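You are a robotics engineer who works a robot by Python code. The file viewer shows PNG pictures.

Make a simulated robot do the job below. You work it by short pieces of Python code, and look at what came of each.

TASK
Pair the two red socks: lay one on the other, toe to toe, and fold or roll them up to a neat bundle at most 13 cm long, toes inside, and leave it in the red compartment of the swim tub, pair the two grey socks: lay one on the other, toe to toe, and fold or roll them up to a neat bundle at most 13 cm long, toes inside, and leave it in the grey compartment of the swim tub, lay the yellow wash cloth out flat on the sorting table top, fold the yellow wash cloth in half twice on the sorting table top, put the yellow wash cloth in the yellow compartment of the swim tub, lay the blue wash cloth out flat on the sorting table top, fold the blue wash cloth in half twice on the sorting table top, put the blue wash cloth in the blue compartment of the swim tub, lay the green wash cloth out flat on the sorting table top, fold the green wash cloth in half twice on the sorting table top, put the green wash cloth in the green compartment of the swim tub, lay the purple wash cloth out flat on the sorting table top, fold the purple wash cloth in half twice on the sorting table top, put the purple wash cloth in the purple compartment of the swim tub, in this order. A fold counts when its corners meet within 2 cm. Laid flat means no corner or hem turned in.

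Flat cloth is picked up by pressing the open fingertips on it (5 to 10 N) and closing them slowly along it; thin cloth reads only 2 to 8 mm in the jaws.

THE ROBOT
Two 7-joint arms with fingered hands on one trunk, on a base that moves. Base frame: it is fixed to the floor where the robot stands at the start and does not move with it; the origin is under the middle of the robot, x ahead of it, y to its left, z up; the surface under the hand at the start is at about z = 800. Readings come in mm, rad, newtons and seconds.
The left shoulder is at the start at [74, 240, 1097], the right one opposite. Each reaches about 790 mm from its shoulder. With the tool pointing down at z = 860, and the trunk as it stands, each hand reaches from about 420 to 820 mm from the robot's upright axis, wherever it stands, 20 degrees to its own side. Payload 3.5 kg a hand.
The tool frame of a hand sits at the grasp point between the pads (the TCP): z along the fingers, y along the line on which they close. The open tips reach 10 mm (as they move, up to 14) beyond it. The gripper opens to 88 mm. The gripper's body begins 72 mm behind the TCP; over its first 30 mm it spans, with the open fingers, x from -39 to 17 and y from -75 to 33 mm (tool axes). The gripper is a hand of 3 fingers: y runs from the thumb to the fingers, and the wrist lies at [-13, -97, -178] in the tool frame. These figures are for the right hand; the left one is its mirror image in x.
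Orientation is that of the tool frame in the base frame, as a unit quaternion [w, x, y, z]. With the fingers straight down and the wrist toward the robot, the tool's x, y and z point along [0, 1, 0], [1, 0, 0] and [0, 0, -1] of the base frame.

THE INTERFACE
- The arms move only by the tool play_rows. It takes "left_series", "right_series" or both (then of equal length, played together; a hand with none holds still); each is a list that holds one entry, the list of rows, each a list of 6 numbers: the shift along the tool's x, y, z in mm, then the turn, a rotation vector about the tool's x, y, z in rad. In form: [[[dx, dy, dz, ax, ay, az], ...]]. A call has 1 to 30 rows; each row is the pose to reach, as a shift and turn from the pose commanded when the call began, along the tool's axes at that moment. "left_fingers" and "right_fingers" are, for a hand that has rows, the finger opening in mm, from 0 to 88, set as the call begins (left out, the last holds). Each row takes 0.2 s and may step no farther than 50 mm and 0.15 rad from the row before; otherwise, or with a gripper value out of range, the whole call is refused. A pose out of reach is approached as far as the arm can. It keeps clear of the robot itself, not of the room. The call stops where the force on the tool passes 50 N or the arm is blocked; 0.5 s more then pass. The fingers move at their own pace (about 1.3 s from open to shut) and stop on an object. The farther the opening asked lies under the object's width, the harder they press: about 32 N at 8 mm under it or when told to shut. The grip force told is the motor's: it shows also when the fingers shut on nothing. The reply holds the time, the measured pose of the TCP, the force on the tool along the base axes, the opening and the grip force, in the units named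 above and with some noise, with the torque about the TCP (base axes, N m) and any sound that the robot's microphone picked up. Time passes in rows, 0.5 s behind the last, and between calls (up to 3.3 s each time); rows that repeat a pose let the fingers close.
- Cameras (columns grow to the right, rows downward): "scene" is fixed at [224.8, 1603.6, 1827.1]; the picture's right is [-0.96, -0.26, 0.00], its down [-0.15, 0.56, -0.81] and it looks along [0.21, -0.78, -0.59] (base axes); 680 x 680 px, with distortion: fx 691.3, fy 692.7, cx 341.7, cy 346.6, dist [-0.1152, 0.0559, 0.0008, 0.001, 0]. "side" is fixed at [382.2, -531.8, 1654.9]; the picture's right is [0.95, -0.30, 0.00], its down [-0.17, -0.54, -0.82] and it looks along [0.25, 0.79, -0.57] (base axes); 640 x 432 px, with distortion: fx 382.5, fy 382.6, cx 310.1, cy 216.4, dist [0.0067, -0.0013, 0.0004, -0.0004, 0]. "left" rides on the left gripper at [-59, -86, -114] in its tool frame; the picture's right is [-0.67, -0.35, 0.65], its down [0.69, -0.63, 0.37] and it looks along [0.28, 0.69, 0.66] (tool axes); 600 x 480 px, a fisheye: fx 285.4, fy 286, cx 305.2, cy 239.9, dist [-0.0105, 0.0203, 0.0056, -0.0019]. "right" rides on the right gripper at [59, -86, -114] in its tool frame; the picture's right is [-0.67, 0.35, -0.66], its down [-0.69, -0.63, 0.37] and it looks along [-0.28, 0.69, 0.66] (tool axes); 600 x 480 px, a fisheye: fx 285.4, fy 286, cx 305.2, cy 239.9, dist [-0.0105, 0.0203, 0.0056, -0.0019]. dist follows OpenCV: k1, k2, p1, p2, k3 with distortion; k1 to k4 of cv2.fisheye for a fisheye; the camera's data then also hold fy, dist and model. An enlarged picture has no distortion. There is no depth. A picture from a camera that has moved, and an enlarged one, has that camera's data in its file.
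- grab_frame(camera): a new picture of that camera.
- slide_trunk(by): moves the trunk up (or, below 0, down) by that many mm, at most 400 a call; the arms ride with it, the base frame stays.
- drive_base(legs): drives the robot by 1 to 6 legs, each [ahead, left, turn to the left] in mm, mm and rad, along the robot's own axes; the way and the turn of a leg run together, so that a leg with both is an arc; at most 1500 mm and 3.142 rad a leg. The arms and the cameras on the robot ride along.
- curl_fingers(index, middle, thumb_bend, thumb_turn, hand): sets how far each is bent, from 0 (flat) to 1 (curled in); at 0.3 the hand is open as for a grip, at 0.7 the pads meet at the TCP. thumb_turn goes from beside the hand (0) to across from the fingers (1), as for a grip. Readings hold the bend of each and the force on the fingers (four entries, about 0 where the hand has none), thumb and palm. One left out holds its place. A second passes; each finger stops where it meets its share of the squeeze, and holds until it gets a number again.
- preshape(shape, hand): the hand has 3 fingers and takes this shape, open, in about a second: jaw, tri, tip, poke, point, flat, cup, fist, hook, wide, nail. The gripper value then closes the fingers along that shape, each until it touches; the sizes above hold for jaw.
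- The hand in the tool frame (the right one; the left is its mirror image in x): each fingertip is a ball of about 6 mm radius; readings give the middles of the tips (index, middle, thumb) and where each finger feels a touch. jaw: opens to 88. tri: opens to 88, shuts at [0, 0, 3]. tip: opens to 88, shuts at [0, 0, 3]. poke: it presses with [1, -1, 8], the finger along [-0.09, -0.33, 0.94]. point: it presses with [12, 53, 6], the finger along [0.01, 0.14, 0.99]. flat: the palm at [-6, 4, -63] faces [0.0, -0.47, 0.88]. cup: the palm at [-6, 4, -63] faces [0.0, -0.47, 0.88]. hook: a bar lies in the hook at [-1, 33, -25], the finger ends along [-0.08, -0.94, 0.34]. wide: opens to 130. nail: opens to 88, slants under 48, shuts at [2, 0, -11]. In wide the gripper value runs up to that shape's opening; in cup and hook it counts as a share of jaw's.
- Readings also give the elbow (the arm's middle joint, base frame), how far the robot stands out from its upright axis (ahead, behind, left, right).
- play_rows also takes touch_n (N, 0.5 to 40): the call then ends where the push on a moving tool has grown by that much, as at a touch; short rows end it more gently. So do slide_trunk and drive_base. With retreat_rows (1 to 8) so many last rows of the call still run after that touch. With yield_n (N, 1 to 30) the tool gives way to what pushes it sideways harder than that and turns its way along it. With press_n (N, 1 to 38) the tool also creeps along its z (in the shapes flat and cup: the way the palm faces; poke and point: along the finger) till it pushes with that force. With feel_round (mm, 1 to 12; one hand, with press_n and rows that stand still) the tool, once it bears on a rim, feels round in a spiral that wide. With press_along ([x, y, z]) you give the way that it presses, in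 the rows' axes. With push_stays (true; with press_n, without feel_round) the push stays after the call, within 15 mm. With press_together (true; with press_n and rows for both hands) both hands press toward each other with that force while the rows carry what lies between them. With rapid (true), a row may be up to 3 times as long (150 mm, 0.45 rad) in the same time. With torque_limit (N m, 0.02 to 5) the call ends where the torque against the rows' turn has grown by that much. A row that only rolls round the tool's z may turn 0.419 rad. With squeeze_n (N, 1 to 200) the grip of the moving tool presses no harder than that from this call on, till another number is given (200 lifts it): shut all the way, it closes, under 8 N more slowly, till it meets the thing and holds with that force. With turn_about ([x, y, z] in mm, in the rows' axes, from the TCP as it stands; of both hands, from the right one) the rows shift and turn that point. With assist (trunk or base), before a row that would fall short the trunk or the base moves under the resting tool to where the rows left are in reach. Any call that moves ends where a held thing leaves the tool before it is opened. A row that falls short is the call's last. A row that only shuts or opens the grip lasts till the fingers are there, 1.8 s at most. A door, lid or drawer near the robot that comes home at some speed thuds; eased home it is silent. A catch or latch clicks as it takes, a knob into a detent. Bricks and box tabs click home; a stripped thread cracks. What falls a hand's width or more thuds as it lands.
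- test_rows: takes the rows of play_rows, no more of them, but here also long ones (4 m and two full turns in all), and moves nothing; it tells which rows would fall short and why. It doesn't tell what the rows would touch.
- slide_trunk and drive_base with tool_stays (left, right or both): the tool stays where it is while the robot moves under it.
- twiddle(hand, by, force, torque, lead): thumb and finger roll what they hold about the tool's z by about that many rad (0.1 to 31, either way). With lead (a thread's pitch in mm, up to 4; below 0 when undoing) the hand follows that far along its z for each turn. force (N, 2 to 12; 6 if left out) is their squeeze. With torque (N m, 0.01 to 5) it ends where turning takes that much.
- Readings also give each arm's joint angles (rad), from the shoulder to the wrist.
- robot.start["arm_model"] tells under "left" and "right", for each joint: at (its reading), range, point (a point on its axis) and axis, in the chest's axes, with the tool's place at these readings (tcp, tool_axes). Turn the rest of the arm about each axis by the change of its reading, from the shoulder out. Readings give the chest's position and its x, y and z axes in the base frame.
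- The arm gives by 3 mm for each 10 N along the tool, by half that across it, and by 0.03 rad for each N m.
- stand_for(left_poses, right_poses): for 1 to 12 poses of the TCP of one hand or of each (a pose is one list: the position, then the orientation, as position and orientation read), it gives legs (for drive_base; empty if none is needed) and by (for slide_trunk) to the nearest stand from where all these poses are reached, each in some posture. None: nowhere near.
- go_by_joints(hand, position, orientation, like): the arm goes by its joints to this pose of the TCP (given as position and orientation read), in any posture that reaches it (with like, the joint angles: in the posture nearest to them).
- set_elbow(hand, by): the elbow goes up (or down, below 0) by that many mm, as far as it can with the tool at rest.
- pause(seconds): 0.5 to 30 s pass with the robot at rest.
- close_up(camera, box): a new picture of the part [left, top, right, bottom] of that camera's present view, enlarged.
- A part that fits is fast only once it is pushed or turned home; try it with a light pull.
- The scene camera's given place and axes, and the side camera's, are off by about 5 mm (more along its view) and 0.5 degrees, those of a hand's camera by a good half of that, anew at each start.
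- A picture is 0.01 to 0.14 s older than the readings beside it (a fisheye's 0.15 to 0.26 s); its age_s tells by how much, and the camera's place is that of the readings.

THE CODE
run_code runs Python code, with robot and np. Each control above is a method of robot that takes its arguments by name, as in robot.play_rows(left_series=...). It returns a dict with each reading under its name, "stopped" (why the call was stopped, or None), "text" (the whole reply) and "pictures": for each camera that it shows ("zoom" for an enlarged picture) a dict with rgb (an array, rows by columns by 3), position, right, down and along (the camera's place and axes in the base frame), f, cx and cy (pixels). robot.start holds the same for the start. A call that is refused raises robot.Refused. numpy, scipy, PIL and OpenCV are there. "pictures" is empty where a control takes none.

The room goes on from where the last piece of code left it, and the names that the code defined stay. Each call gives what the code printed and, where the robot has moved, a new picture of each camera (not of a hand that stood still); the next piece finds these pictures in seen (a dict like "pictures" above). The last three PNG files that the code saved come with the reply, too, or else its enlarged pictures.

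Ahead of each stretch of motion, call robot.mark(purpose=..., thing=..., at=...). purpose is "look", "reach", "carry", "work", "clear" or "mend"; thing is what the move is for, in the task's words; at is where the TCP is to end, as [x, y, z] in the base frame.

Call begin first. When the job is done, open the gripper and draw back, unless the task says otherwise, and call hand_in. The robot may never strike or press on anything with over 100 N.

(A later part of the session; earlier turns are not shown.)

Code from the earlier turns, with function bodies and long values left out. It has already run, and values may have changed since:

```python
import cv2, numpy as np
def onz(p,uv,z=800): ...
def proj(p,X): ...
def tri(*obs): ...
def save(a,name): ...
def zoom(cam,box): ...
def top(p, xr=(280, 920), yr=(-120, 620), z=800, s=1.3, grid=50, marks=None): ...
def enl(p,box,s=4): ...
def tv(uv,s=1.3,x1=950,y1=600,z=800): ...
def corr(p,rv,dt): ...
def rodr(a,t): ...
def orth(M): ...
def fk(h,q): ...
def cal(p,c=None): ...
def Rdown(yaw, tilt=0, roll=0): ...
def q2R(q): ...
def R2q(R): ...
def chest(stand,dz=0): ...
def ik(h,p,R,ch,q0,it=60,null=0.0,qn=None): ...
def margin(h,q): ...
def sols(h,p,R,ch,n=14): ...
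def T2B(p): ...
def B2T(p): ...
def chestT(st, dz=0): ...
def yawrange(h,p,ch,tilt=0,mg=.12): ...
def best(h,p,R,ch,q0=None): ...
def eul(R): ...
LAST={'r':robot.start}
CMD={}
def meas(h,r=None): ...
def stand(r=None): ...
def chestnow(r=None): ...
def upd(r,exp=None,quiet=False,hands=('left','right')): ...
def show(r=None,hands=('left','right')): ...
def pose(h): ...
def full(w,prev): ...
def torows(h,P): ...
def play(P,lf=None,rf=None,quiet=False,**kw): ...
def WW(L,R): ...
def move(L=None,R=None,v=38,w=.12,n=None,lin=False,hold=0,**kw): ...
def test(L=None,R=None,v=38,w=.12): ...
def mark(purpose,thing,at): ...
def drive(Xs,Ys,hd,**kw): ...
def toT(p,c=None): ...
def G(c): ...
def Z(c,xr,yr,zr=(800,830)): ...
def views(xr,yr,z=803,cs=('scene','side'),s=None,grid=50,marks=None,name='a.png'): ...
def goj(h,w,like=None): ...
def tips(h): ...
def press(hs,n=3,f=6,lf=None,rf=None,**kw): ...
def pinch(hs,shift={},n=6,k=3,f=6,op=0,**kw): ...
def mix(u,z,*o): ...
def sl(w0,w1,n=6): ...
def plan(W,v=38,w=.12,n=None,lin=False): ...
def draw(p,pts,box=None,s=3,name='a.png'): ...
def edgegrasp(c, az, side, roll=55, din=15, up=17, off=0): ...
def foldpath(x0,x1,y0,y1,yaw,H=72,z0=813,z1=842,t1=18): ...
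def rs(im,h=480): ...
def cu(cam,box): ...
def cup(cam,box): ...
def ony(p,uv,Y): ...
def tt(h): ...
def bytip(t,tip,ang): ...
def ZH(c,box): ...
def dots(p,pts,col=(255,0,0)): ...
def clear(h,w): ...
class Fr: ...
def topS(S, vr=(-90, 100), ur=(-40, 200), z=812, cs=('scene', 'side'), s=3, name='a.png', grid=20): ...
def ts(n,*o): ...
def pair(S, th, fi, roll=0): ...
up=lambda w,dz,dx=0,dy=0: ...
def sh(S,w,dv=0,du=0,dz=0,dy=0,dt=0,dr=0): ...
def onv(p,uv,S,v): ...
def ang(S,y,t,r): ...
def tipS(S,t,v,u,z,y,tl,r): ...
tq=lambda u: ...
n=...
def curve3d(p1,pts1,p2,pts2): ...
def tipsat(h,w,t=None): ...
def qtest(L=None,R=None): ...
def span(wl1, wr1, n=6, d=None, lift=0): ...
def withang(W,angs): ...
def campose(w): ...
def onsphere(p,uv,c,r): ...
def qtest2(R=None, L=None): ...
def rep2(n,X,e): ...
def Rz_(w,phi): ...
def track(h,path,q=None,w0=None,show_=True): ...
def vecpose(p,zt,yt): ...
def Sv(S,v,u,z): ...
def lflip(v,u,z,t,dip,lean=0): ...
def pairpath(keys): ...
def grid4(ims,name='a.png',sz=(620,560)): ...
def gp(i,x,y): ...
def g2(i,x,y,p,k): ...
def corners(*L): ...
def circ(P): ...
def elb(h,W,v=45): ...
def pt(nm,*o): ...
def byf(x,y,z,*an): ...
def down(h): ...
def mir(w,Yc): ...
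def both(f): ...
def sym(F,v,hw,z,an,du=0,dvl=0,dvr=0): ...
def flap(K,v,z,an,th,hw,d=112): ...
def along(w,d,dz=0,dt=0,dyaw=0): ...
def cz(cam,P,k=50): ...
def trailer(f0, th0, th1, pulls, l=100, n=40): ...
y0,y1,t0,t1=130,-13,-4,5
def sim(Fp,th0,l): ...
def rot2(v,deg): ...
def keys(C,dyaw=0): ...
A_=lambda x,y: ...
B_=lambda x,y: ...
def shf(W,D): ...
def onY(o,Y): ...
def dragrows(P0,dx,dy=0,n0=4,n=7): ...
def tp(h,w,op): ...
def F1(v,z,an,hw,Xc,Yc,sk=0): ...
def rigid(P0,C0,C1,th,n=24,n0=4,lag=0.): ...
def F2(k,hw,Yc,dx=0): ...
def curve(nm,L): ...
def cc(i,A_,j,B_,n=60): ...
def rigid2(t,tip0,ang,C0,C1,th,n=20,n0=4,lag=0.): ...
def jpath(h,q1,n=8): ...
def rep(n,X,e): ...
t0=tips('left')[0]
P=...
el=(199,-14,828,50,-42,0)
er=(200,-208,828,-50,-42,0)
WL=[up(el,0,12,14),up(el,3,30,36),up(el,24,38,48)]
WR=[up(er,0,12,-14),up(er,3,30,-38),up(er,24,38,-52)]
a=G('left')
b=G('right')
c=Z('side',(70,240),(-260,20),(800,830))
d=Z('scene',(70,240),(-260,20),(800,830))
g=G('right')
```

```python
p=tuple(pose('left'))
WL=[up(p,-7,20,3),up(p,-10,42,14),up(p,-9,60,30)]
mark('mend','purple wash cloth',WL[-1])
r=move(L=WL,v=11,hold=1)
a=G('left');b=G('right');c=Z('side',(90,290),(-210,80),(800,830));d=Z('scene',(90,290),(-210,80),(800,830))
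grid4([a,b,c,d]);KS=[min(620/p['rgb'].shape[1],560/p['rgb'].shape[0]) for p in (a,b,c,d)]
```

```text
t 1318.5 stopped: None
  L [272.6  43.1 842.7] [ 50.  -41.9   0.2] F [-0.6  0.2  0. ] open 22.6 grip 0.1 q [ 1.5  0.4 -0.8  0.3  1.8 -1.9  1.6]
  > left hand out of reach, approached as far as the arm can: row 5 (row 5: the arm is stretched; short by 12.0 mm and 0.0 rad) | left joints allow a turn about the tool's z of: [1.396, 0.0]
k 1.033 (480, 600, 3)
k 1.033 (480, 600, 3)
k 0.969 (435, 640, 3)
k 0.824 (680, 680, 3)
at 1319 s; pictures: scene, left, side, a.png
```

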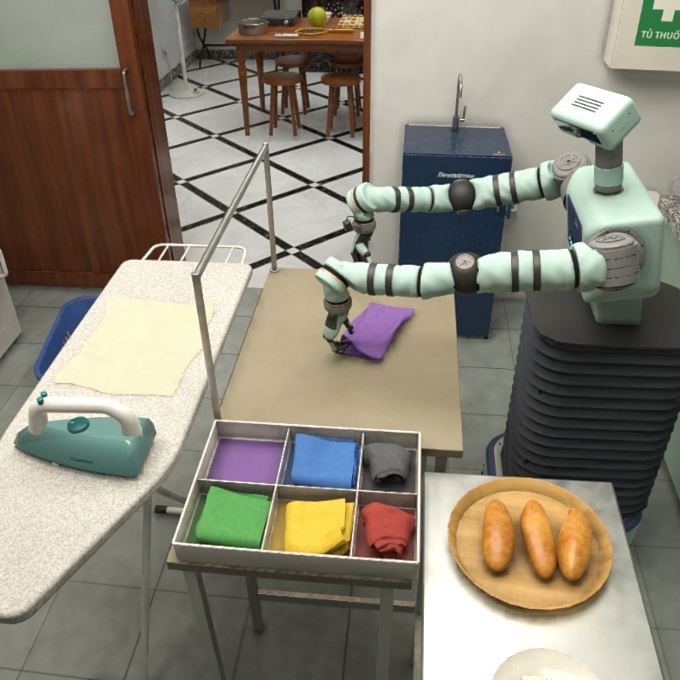

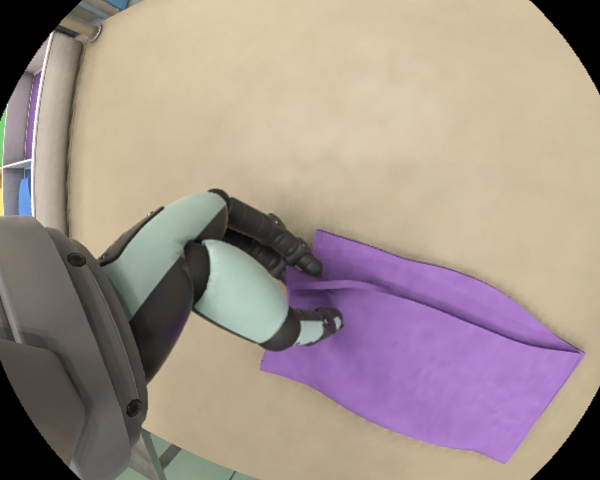

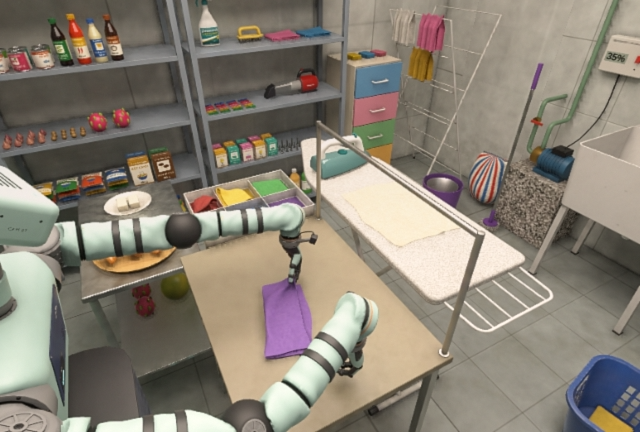

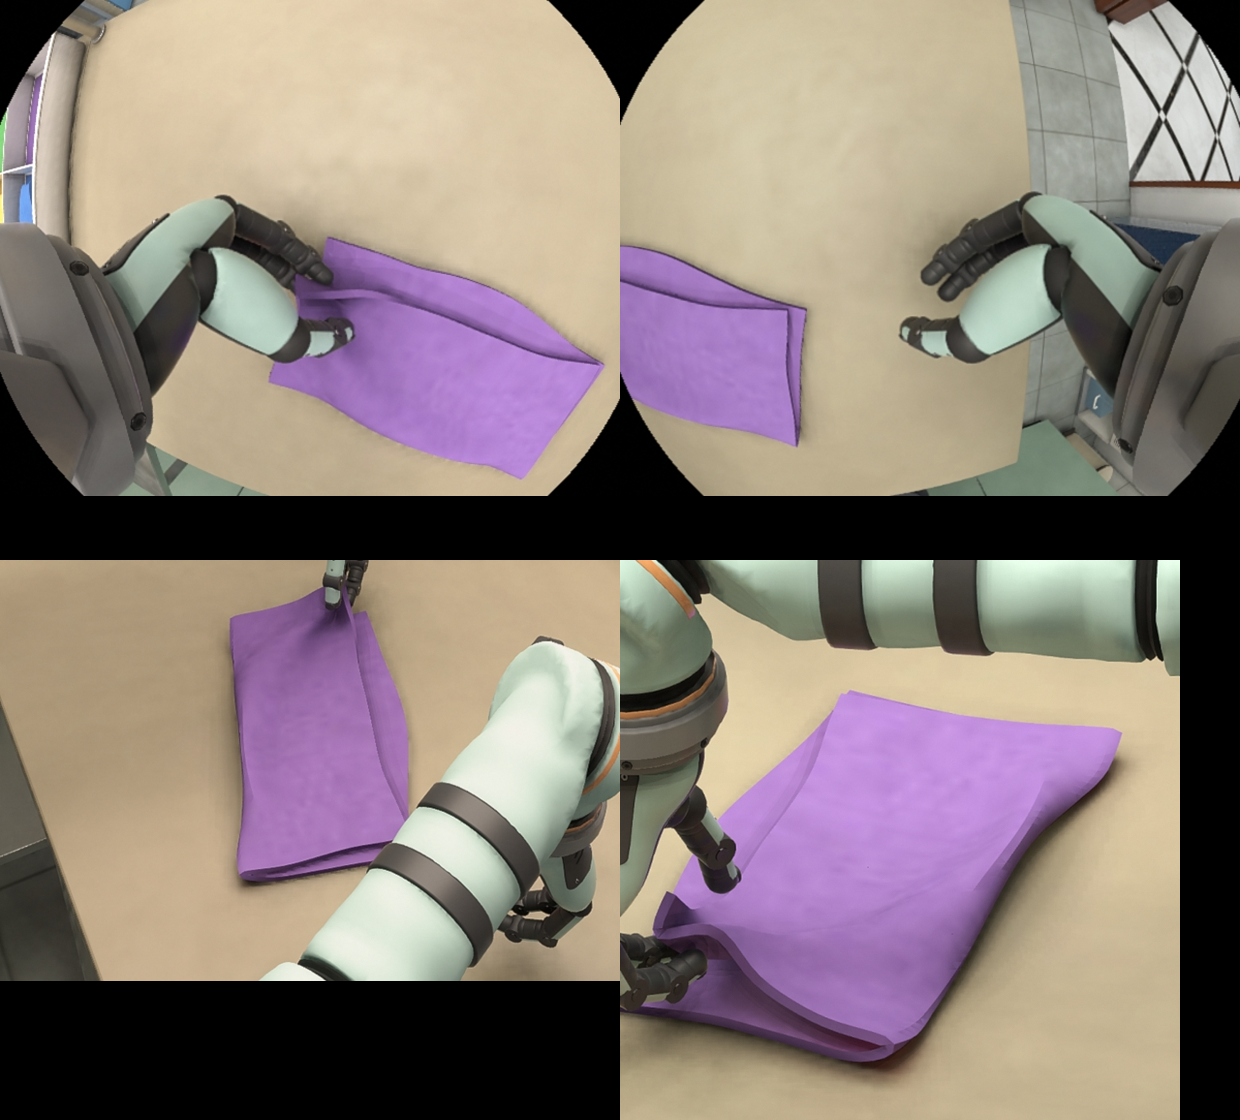

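```python
CMD.clear()
a=cz('left',(278,52,838),28);b=Z('scene',(262,300),(40,70),(818,860));c=Z('side',(255,300),(30,70),(818,860));d=cz('left',(272,43,842),70)
grid4([a,b,c,d]);KS=[min(620/p['rgb'].shape[1],560/p['rgb'].shape[0]) for p in (a,b,c,d)];print(tips('left'));print(LAST['r']['text'][:2500])
```

```text
k 0.933 (600, 600, 3)
k 0.824 (680, 680, 3)
k 0.969 (435, 640, 3)
k 0.933 (600, 600, 3)
[[282.7  48.4 827.7]
 [271.8  58.5 829.9]
 [262.8  31.9 853.2]]
time_s: 1318.5
left_position: [575.1, 280.7, 842.7]
left_orientation: [-0.095, 0.245, 0.901, -0.345]
left_ft_force: [-0.6, 0.1, 0.0]
left_moment: [-0.04, 0.0, -0.02]
left_opening: 22.6
left_finger_force: 0.1
left_shape: jaw
left_bend: [0.6, 0.6, 0.59, 1.0]
left_finger forces: [0.1, 0.1, 0.1, 0.0, 0.0, 0.0]
left_fingertips: [[-4.4, 17.8, 4.1], [10.5, 16.9, 2.0], [0.3, -18.1, 2.1]]
left_joint angles: [1.536, 0.353, -0.833, 0.262, 1.773, -1.854, 1.634]
left_elbow: [299.2, 302.5, 1079.5]
left hand out of reach, approached as far as the arm can: row 5 (row 5: the arm is stretched; short by 12.0 mm and 0.0 rad)
right_position: [592.8, -21.6, 854.5]
right_orientation: [-0.324, 0.847, 0.393, -0.15]
right_ft_force: [0.3, -0.1, -0.1]
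right_moment: [0.02, 0.0, 0.0]
right_opening: 22.5
right_finger_force: 0.0
right_shape: jaw
right_bend: [0.6, 0.6, 0.59, 1.0]
right_finger forces: [0.0, 0.1, 0.1, 0.1, 0.0, 0.0]
right_fingertips: [[4.3, 16.3, 4.1], [-10.7, 16.6, 3.8], [0.3, -17.4, 2.3]]
right_joint angles: [1.306, 0.469, -0.592, 0.859, 1.745, -2.169, 2.073]
right_elbow: [368.2, -206.9, 1032.5]
left joints allow a turn about the tool's z of: [1.396, 0.0]
trunk travel left (down, up): [-197.0, 258.0]
robot x, y, heading: [-46.3, 14.3, 0.164]
stands out: [732.0, 245.0, 308.0, 363.0]
chest position: [-15.0, 21.3, 1118.2]
chest axes: [[0.9703, 0.1616, -0.18], [-0.1643, 0.9864, 0.0001], [0.1776, 0.0295, 0.9837]]
at 1319 s; pictures: a.png
```

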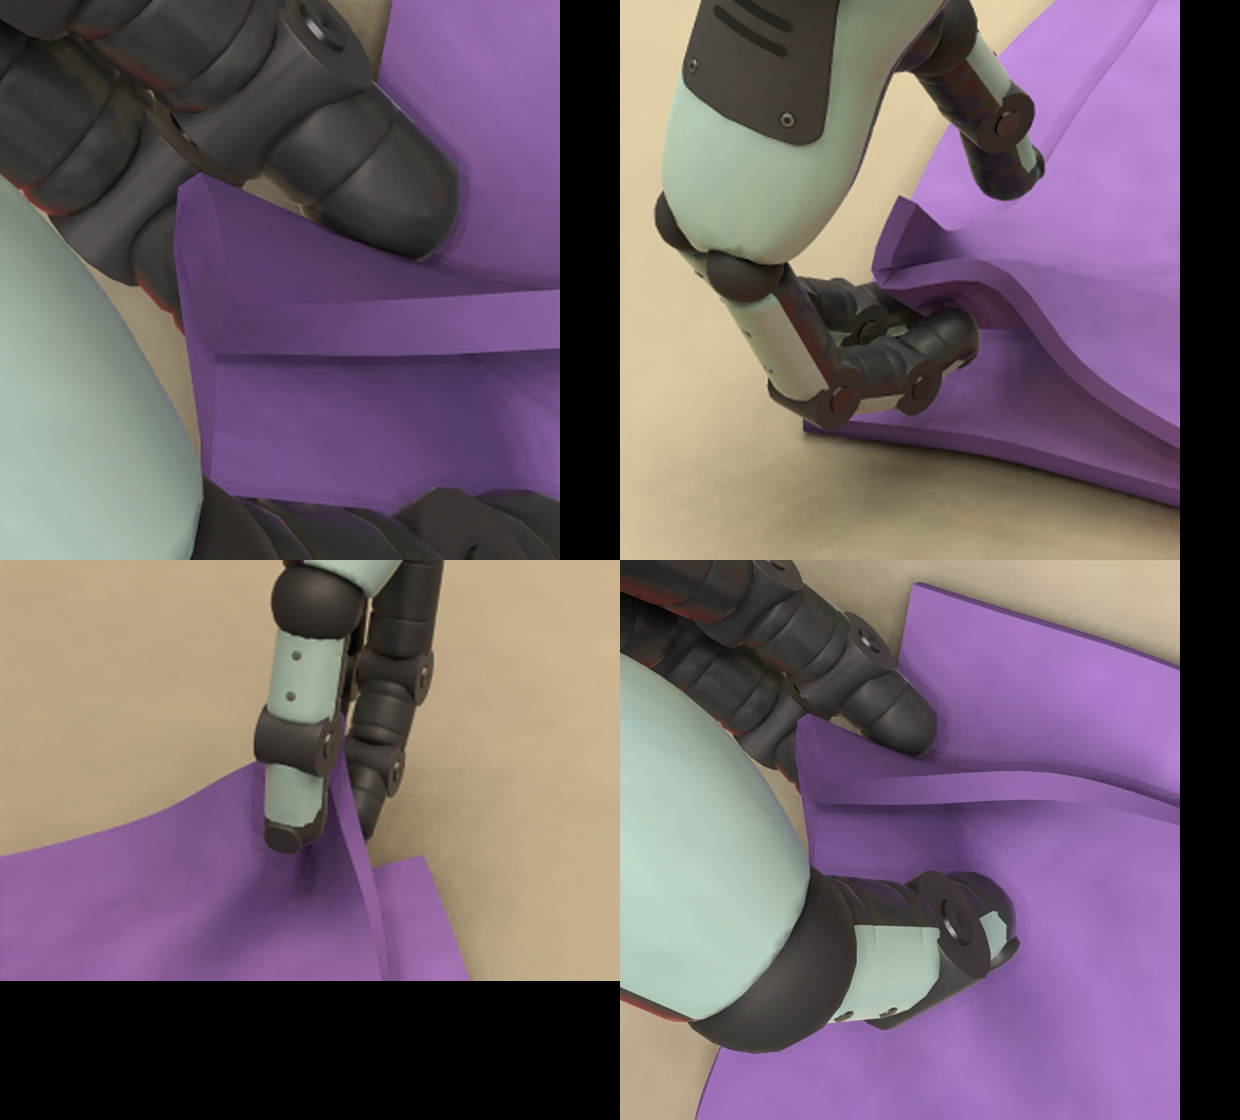

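```python
g=G('right');gl_=G('left')
RT_=onz(g,(161,300),811);RB_=onz(g,(180,299),805);RC_=onz(g,(171,431),810);LB_=onz(gl_,(317,230),805);LC_=onz(gl_,(260,369),815)
print(RT_.round(),RB_.round(),RC_.round(),LB_.round(),LC_.round())
ps=views((60,340),(-220,120),808,cs=('side','left'),s=1.8)
```

```text
[ 228. -173.  811.] [ 225. -185.  805.] [ 104. -147.  810.] [302.  51. 805.] [192.  85. 815.]
scale 1.8
at 1319 s; pictures: a.png
```

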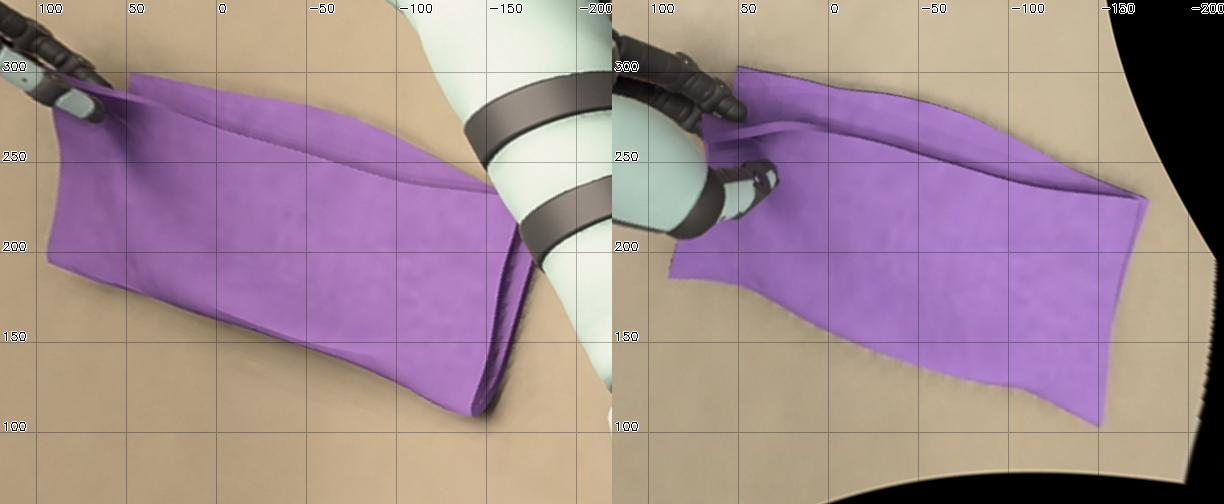

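```python
p=pose('left');t0=tips('left')[:2].mean(0);t1=np.array([288,53,822.]);n=9
P=[]
for i in range(1,n+1):
    u=i/n;s=u*u*(3-2*u)*.5+.5*u;op=min(76,22+68*(.2*i+.2));an=(50,-42+29*s,0)
    tip=t0+(t1-t0)*s+[0,0,3*np.sin(np.pi*u)]
    P.append(np.r_[tip-Rdown(*an)@[2,op/2+6.5,3.5],an])
P=np.array(P);print(p.round(),P.round());print(robot.test_rows(left_series=[torows('left',P)])['text'][:200])
r=play({'left':np.r_[P,P[-1:]]},lf=76)
print(tips('left'))
a=G('left');b=Z('scene',(180,320),(10,90),(800,860));c=Z('side',(90,310),(-210,90),(800,830));d=cz('left',(285,50,820),70)
grid4([a,b,c,d]);KS=[min(620/p['rgb'].shape[1],560/p['rgb'].shape[0]) for p in (a,b,c,d)]
```

```text
Traceback (most recent call last):
  File "code573", line 1, in <module>
    p=pose('left');t0=tips('left')[:2].mean(0);t1=np.array([288,53,822.]);n=9
  File "code12", line 32, in pose
    p,R=CMD[h];return np.r_[p,eul(R)]
        ~~~^^^
KeyError: 'left'
at 1319 s; pictures: none, as the robot has not moved
```

```python
upd(LAST['r'],quiet=True);print(pose('left'),pose('right'))
p=pose('left');t0=tips('left')[:2].mean(0);t1=np.array([288,53,822.]);n=9
P=[]
for i in range(1,n+1):
    u=i/n;s=u*u*(3-2*u)*.5+.5*u;op=min(76,22+68*(.2*i+.2));an=(50,-42+29*s,0)
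    tip=t0+(t1-t0)*s+[0,0,3*np.sin(np.pi*u)]
    P.append(np.r_[tip-Rdown(*an)@[2,op/2+6.5,3.5],an])
P=np.array(P);print(P.round());tx=robot.test_rows(left_series=[torows('left',P)])['text'][:200];print(tx)
assert 'every row' in tx
r=play({'left':np.r_[P,P[-1:]]},lf=76)
print(tips('left'))
a=G('left');b=Z('scene',(180,320),(10,90),(800,860));c=Z('side',(90,310),(-210,90),(800,830));d=cz('left',(285,50,820),70)
grid4([a,b,c,d]);KS=[min(620/p['rgb'].shape[1],560/p['rgb'].shape[0]) for p in (a,b,c,d)]
```

```text
[272.6  43.1 842.7  50.  -41.9   0.2] [ 239.7 -257.9  854.5  -49.8  -41.9    0. ]
[[266.  36. 852.  50. -40.   0.]
 [263.  30. 855.  50. -37.   0.]
 [259.  25. 857.  50. -33.   0.]
 [260.  24. 854.  50. -30.   0.]
 [260.  22. 850.  50. -25.   0.]
 [261.  21. 846.  50. -22.   0.]
 [261.  20. 842.  50. -18.   0.]
 [262.  20. 839.  50. -15.   0.]
 [262.  19. 835.  50. -13.   0.]]
every row is in reach
left fingertips at the last pose, as now bent (base frame): [[577.0, 265.0, 829.0], [565.0, 272.0, 829.0], [556.0, 238.0, 837.0]]
t 1321.2 stopped: None
  L [257.3  18.1 837.1] [ 50.1 -12.8   0.1] F [-0.1 -0.1 -0.5] open 73.4 grip 0.1 q [ 1.4  0.5 -1.   1.1  1.5 -2.   2.3]
  > left joints allow a turn about the tool's z of: [2.269, -0.524]
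[[288.   46.  824.5]
 [276.7  55.8 824.2]
 [228.4 -15.8 844.6]]
k 1.033 (480, 600, 3)
k 0.824 (680, 680, 3)
k 0.969 (435, 640, 3)
k 0.933 (600, 600, 3)
at 1321 s; pictures: scene, left, side, a.png
```

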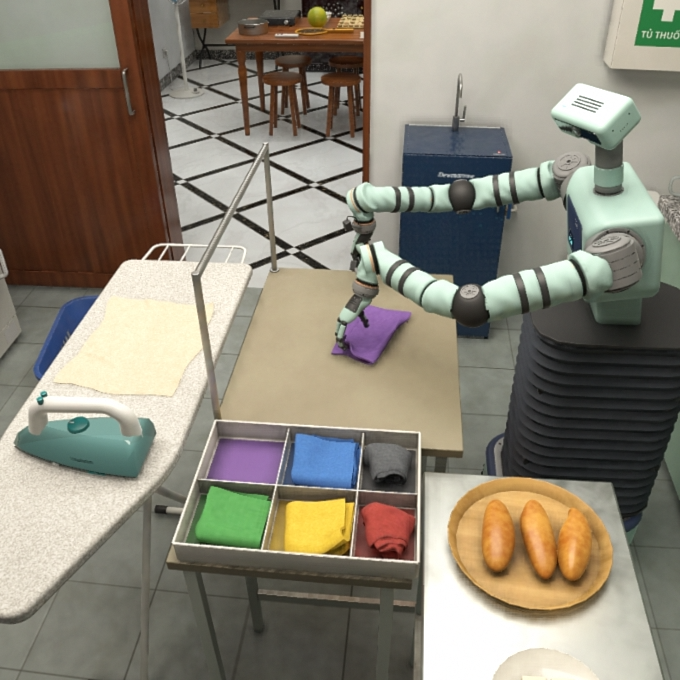

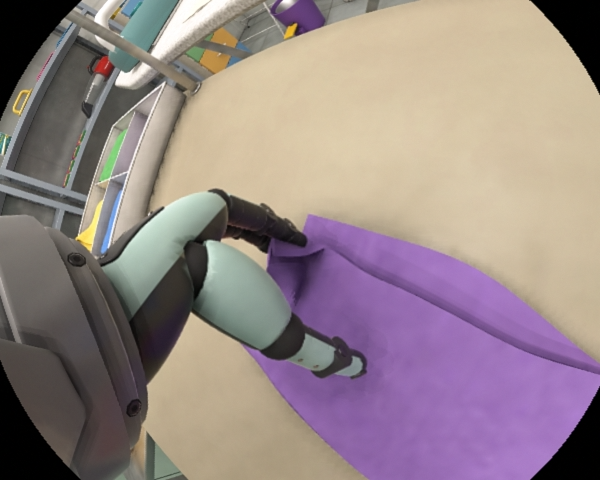

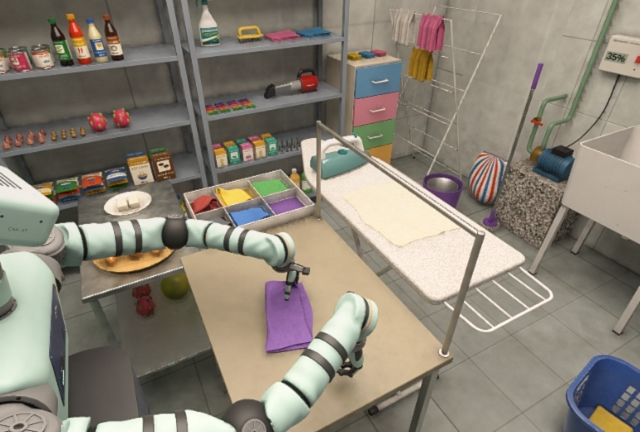

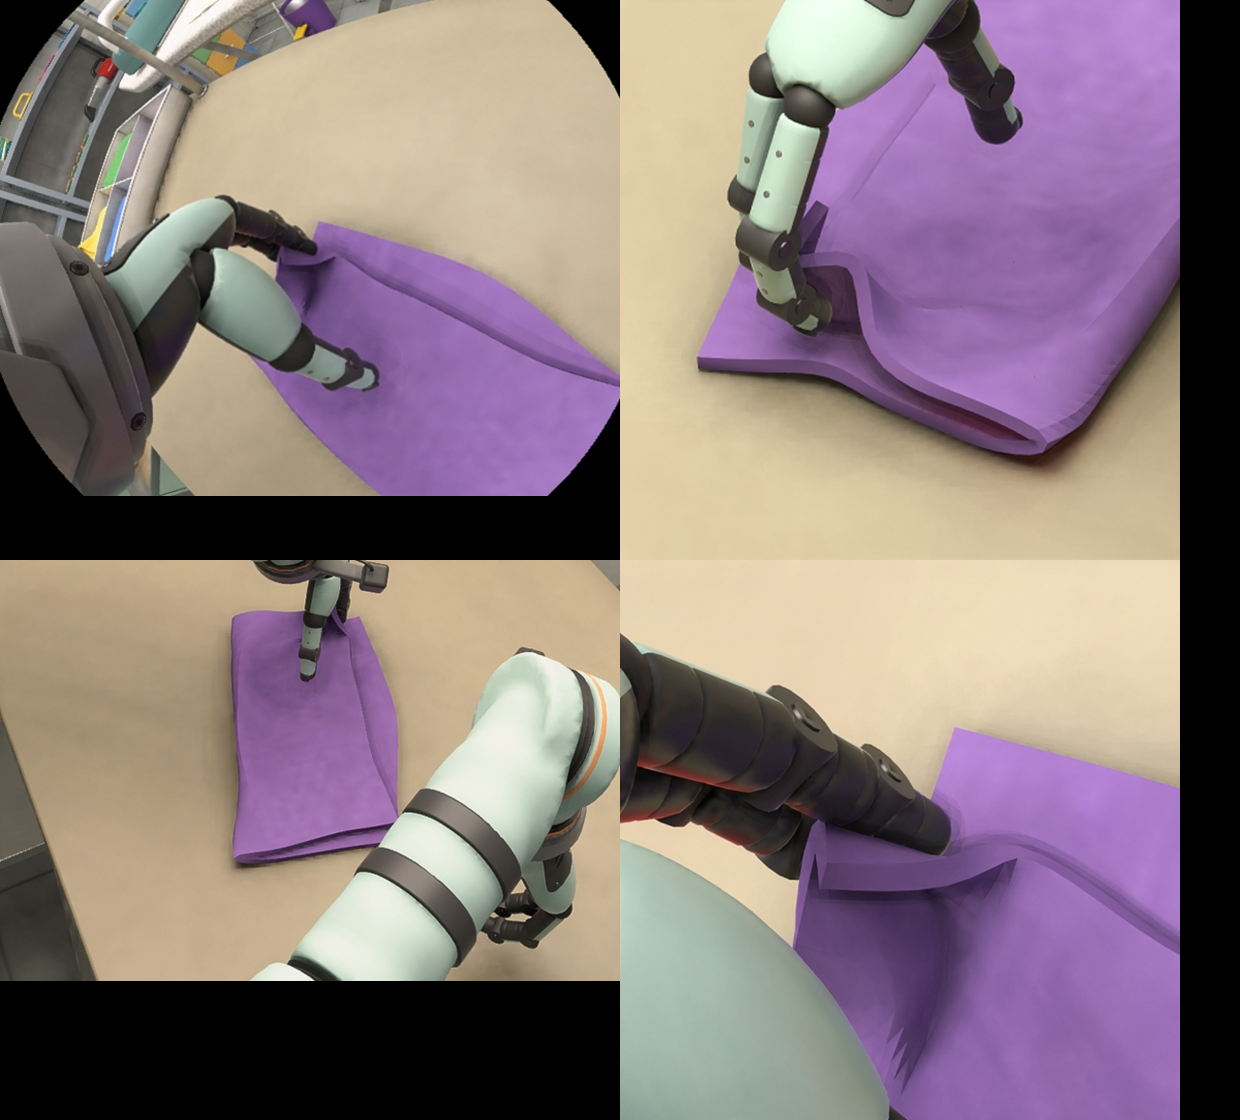

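```python
p=tuple(pose('left'))
r=move(L=[up(p,-1,12,2),up(p,0,30,8)],v=8,hold=1)
print(tips('left'))
a=G('left');b=Z('scene',(180,320),(10,90),(800,860));c=Z('side',(90,310),(-210,90),(800,830));d=cz('left',(295,55,820),70)
grid4([a,b,c,d]);KS=[min(620/p['rgb'].shape[1],560/p['rgb'].shape[0]) for p in (a,b,c,d)]
```

```text
t 1322.8 stopped: None
  L [289.3  26.1 836.4] [ 50.1 -12.8   0.1] F [-0.  -0.2  0.3] open 77.5 grip 0.1 q [ 1.4  0.4 -1.   0.9  1.4 -1.9  2.1]
  > left joints allow a turn about the tool's z of: [1.92, -0.349]
[[317.8  52.8 822.3]
 [308.7  63.7 823.5]
 [260.4  -7.8 843.9]]
k 1.033 (480, 600, 3)
k 0.824 (680, 680, 3)
k 0.969 (435, 640, 3)
k 0.933 (600, 600, 3)
at 1323 s; pictures: scene, left, side, a.png
```

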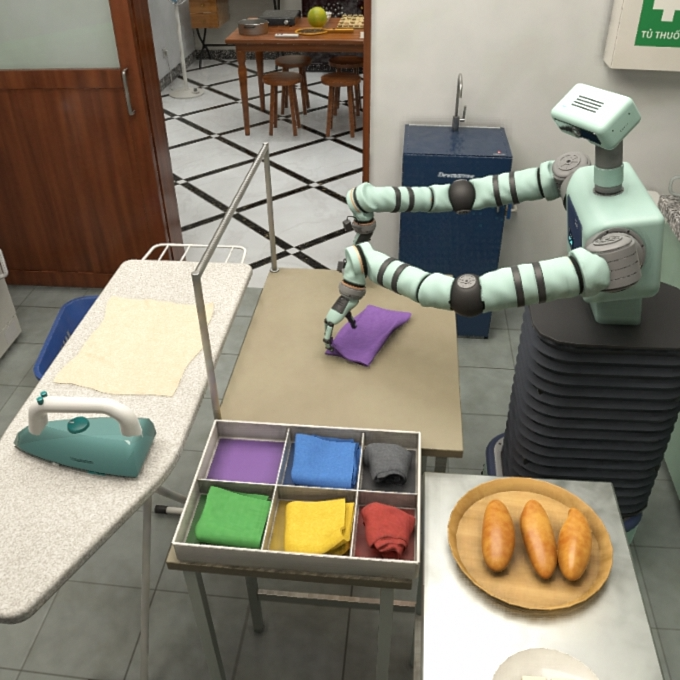

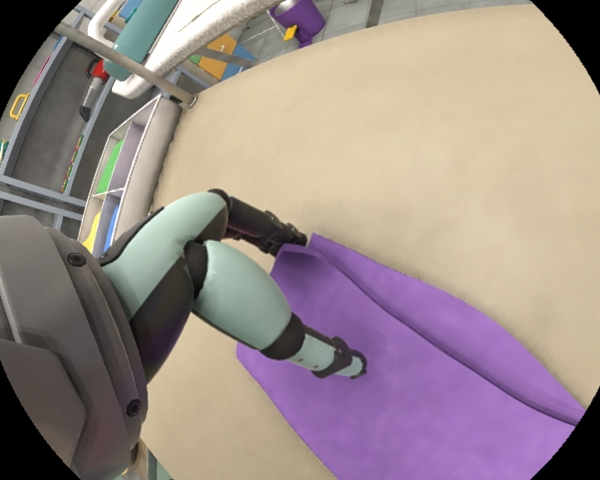

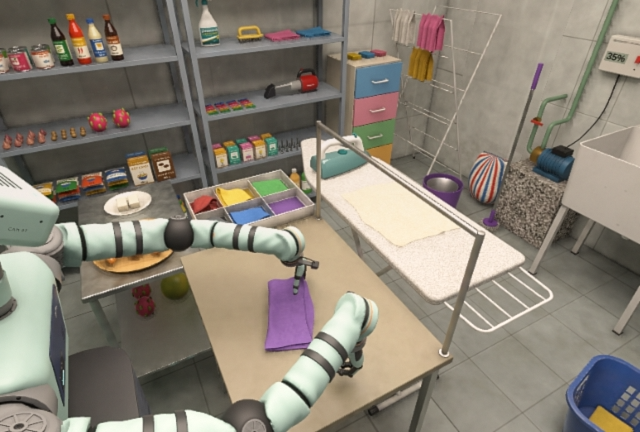

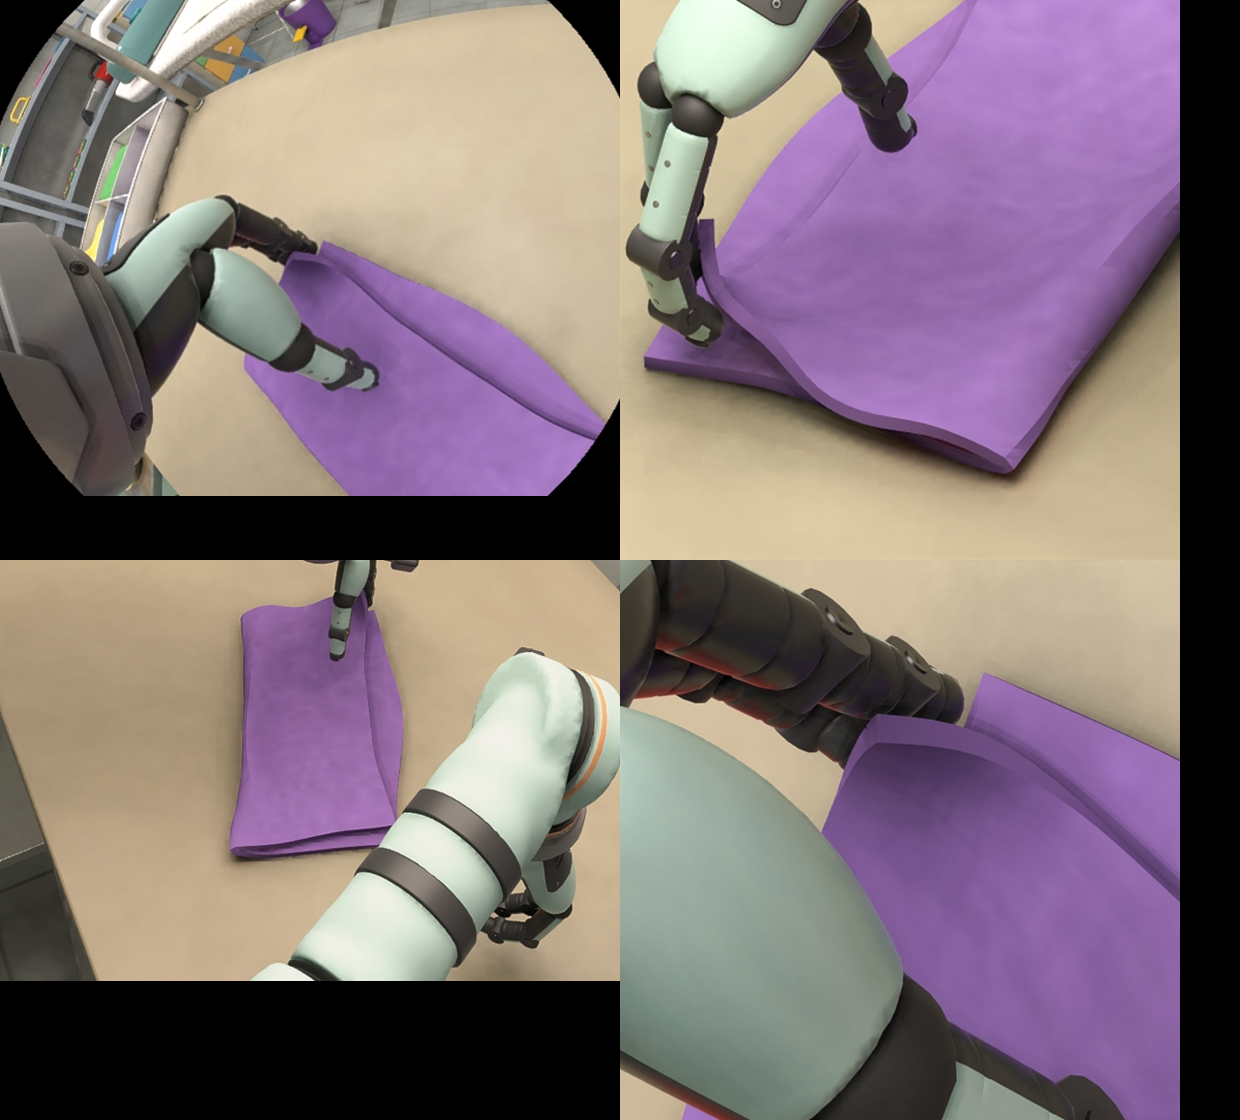

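```python
p=tuple(pose('left'))
r=move(L=[up(p,2,22,4)],v=10,hold=1)
print(tips('left'))
a=G('left');b=Z('scene',(200,340),(10,90),(800,860));c=Z('side',(90,330),(-210,90),(800,830));d=cz('left',(315,55,820),70)
grid4([a,b,c,d]);KS=[min(620/p['rgb'].shape[1],560/p['rgb'].shape[0]) for p in (a,b,c,d)]
```

```text
t 1324.3 stopped: None
  L [308.6  28.9 838.6] [ 50.1 -12.8   0.2] F [-0.2  0.2  0.6] open 77.5 grip 0.0 q [ 1.5  0.4 -1.   0.6  1.3 -1.8  2. ]
  > left joints allow a turn about the tool's z of: [1.745, 0.0]
[[336.4  55.  824.6]
 [329.7  67.4 825.6]
 [279.8  -5.  846.1]]
k 1.033 (480, 600, 3)
k 0.824 (680, 680, 3)
k 0.969 (435, 640, 3)
k 0.933 (600, 600, 3)
at 1324 s; pictures: scene, left, side, a.png
```

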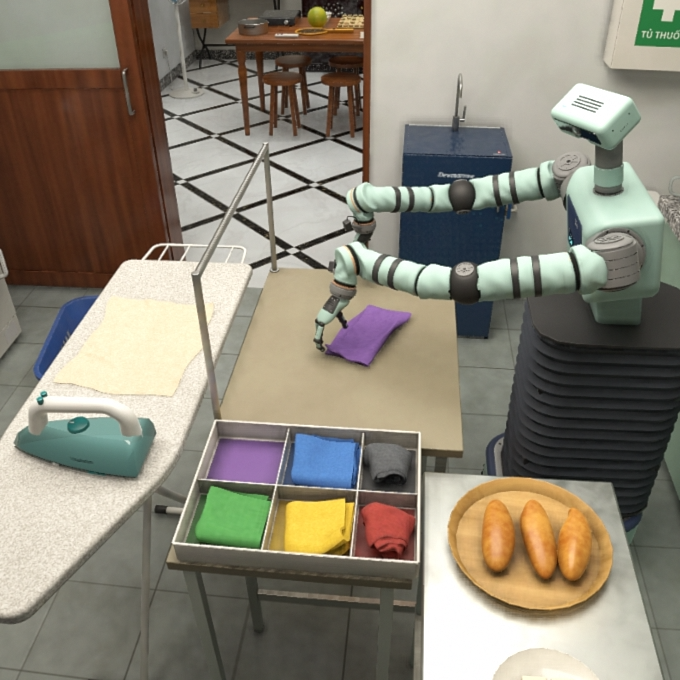

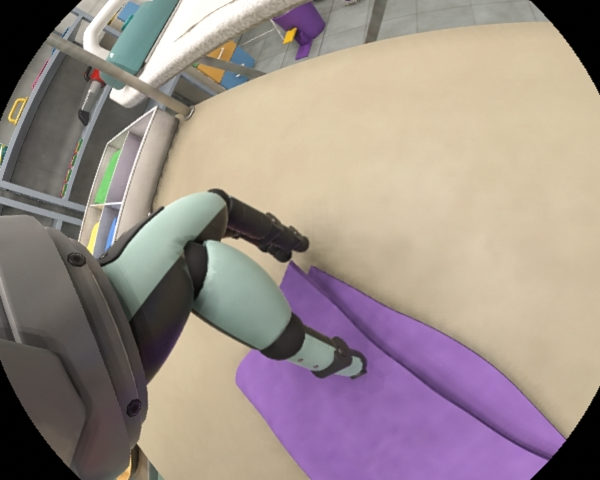

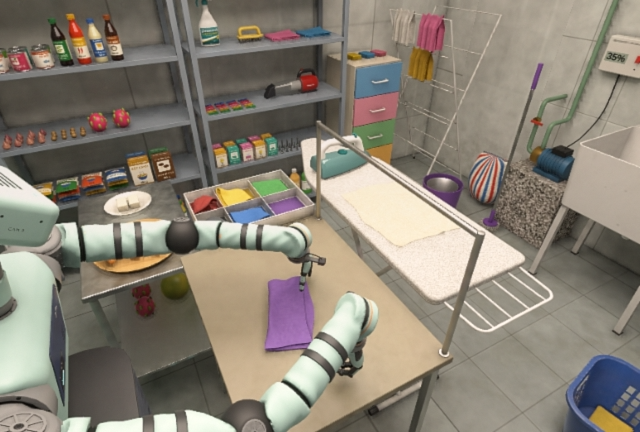

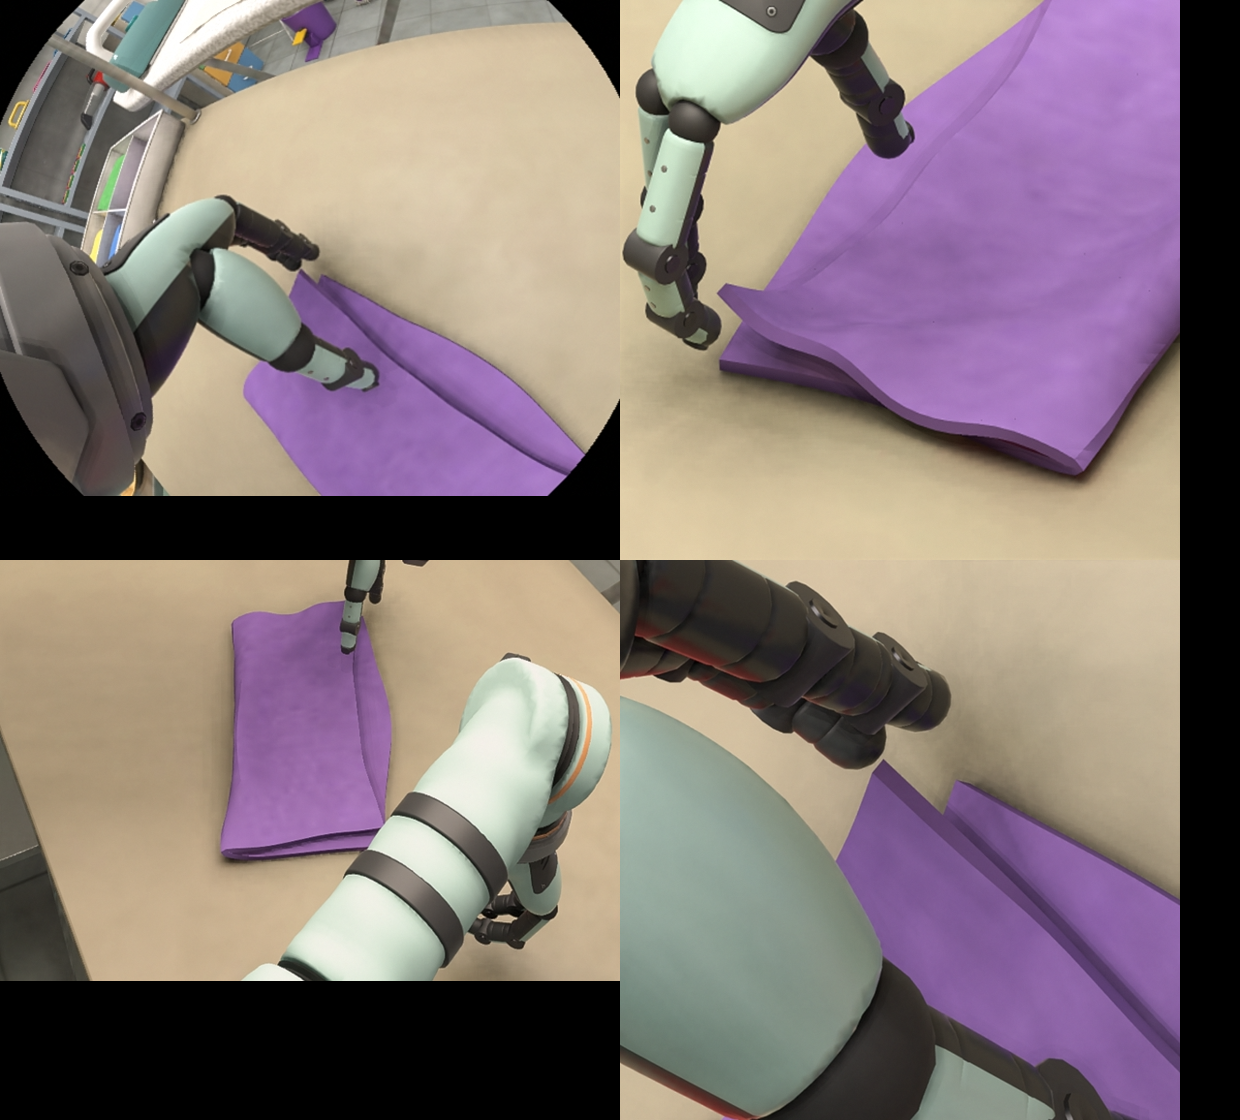

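```python
a=cz('left',(305,55,815),50);b=Z('scene',(200,340),(10,90),(800,860));c=Z('side',(90,330),(-210,90),(800,830));d=G('right')
grid4([a,b,c,d]);KS=[min(620/p['rgb'].shape[1],560/p['rgb'].shape[0]) for p in (a,b,c,d)]
```

```text
k 0.933 (600, 600, 3)
k 0.824 (680, 680, 3)
k 0.969 (435, 640, 3)
k 1.033 (480, 600, 3)
at 1324 s; pictures: a.png
```

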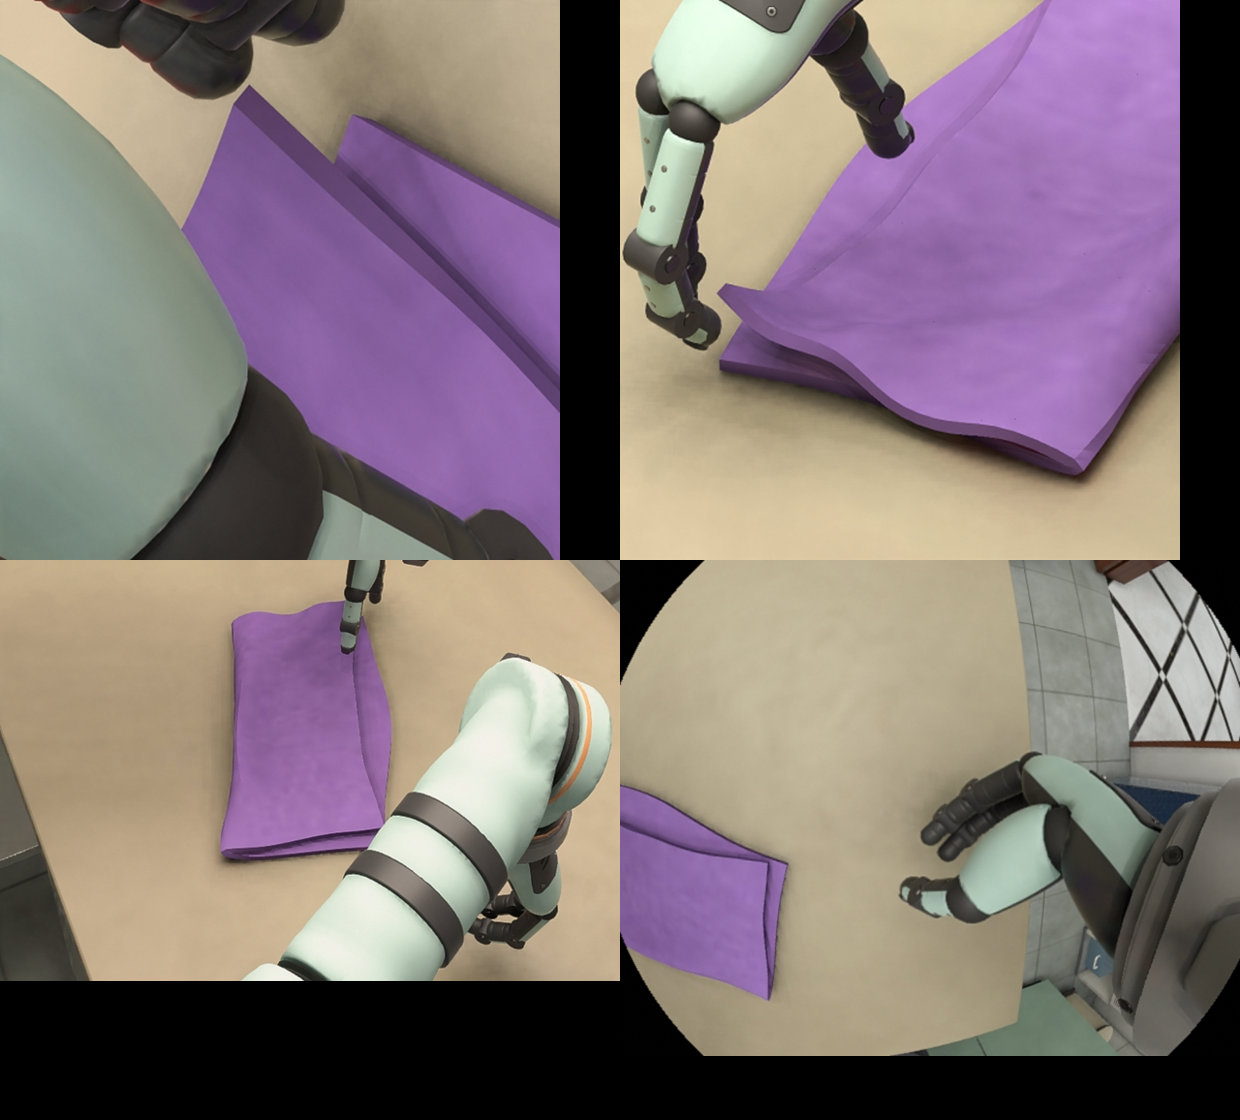

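```python
LT_=pt('LT',gp(0,236,102),gp(1,728,284));LB_=pt('LB',gp(0,351,117),gp(1,720,360));LC_=pt('LC',gp(1,1082,462),gp(2,233,622))
RT_=onz(*gp(3,766,860),813);RB_=onz(*gp(3,787,864),805);RC_=pt('RC',gp(3,769,998),gp(2,223,851));print(RT_.round(),RB_.round())
print(np.linalg.norm(LT_-LC_),np.linalg.norm(LB_-LC_),np.linalg.norm(RT_-RC_),np.linalg.norm(RB_-RC_))
ps=views((80,350),(-200,120),810,cs=('side','scene'),s=1.8)
```

```text
LT [323.  56. 830.] [0.3, 0.3]
LB [325.  58. 803.] [0.1, 0.1]
LC [216. 101. 807.] [0.7, 0.7]
RC [ 117. -125.  814.] [1.0, 1.0]
[ 237. -161.  813.] [ 230. -172.  805.]
118.39169282634067 117.59780166691378 124.37212343764558 122.42000049645914
scale 1.8
at 1324 s; pictures: a.png
```

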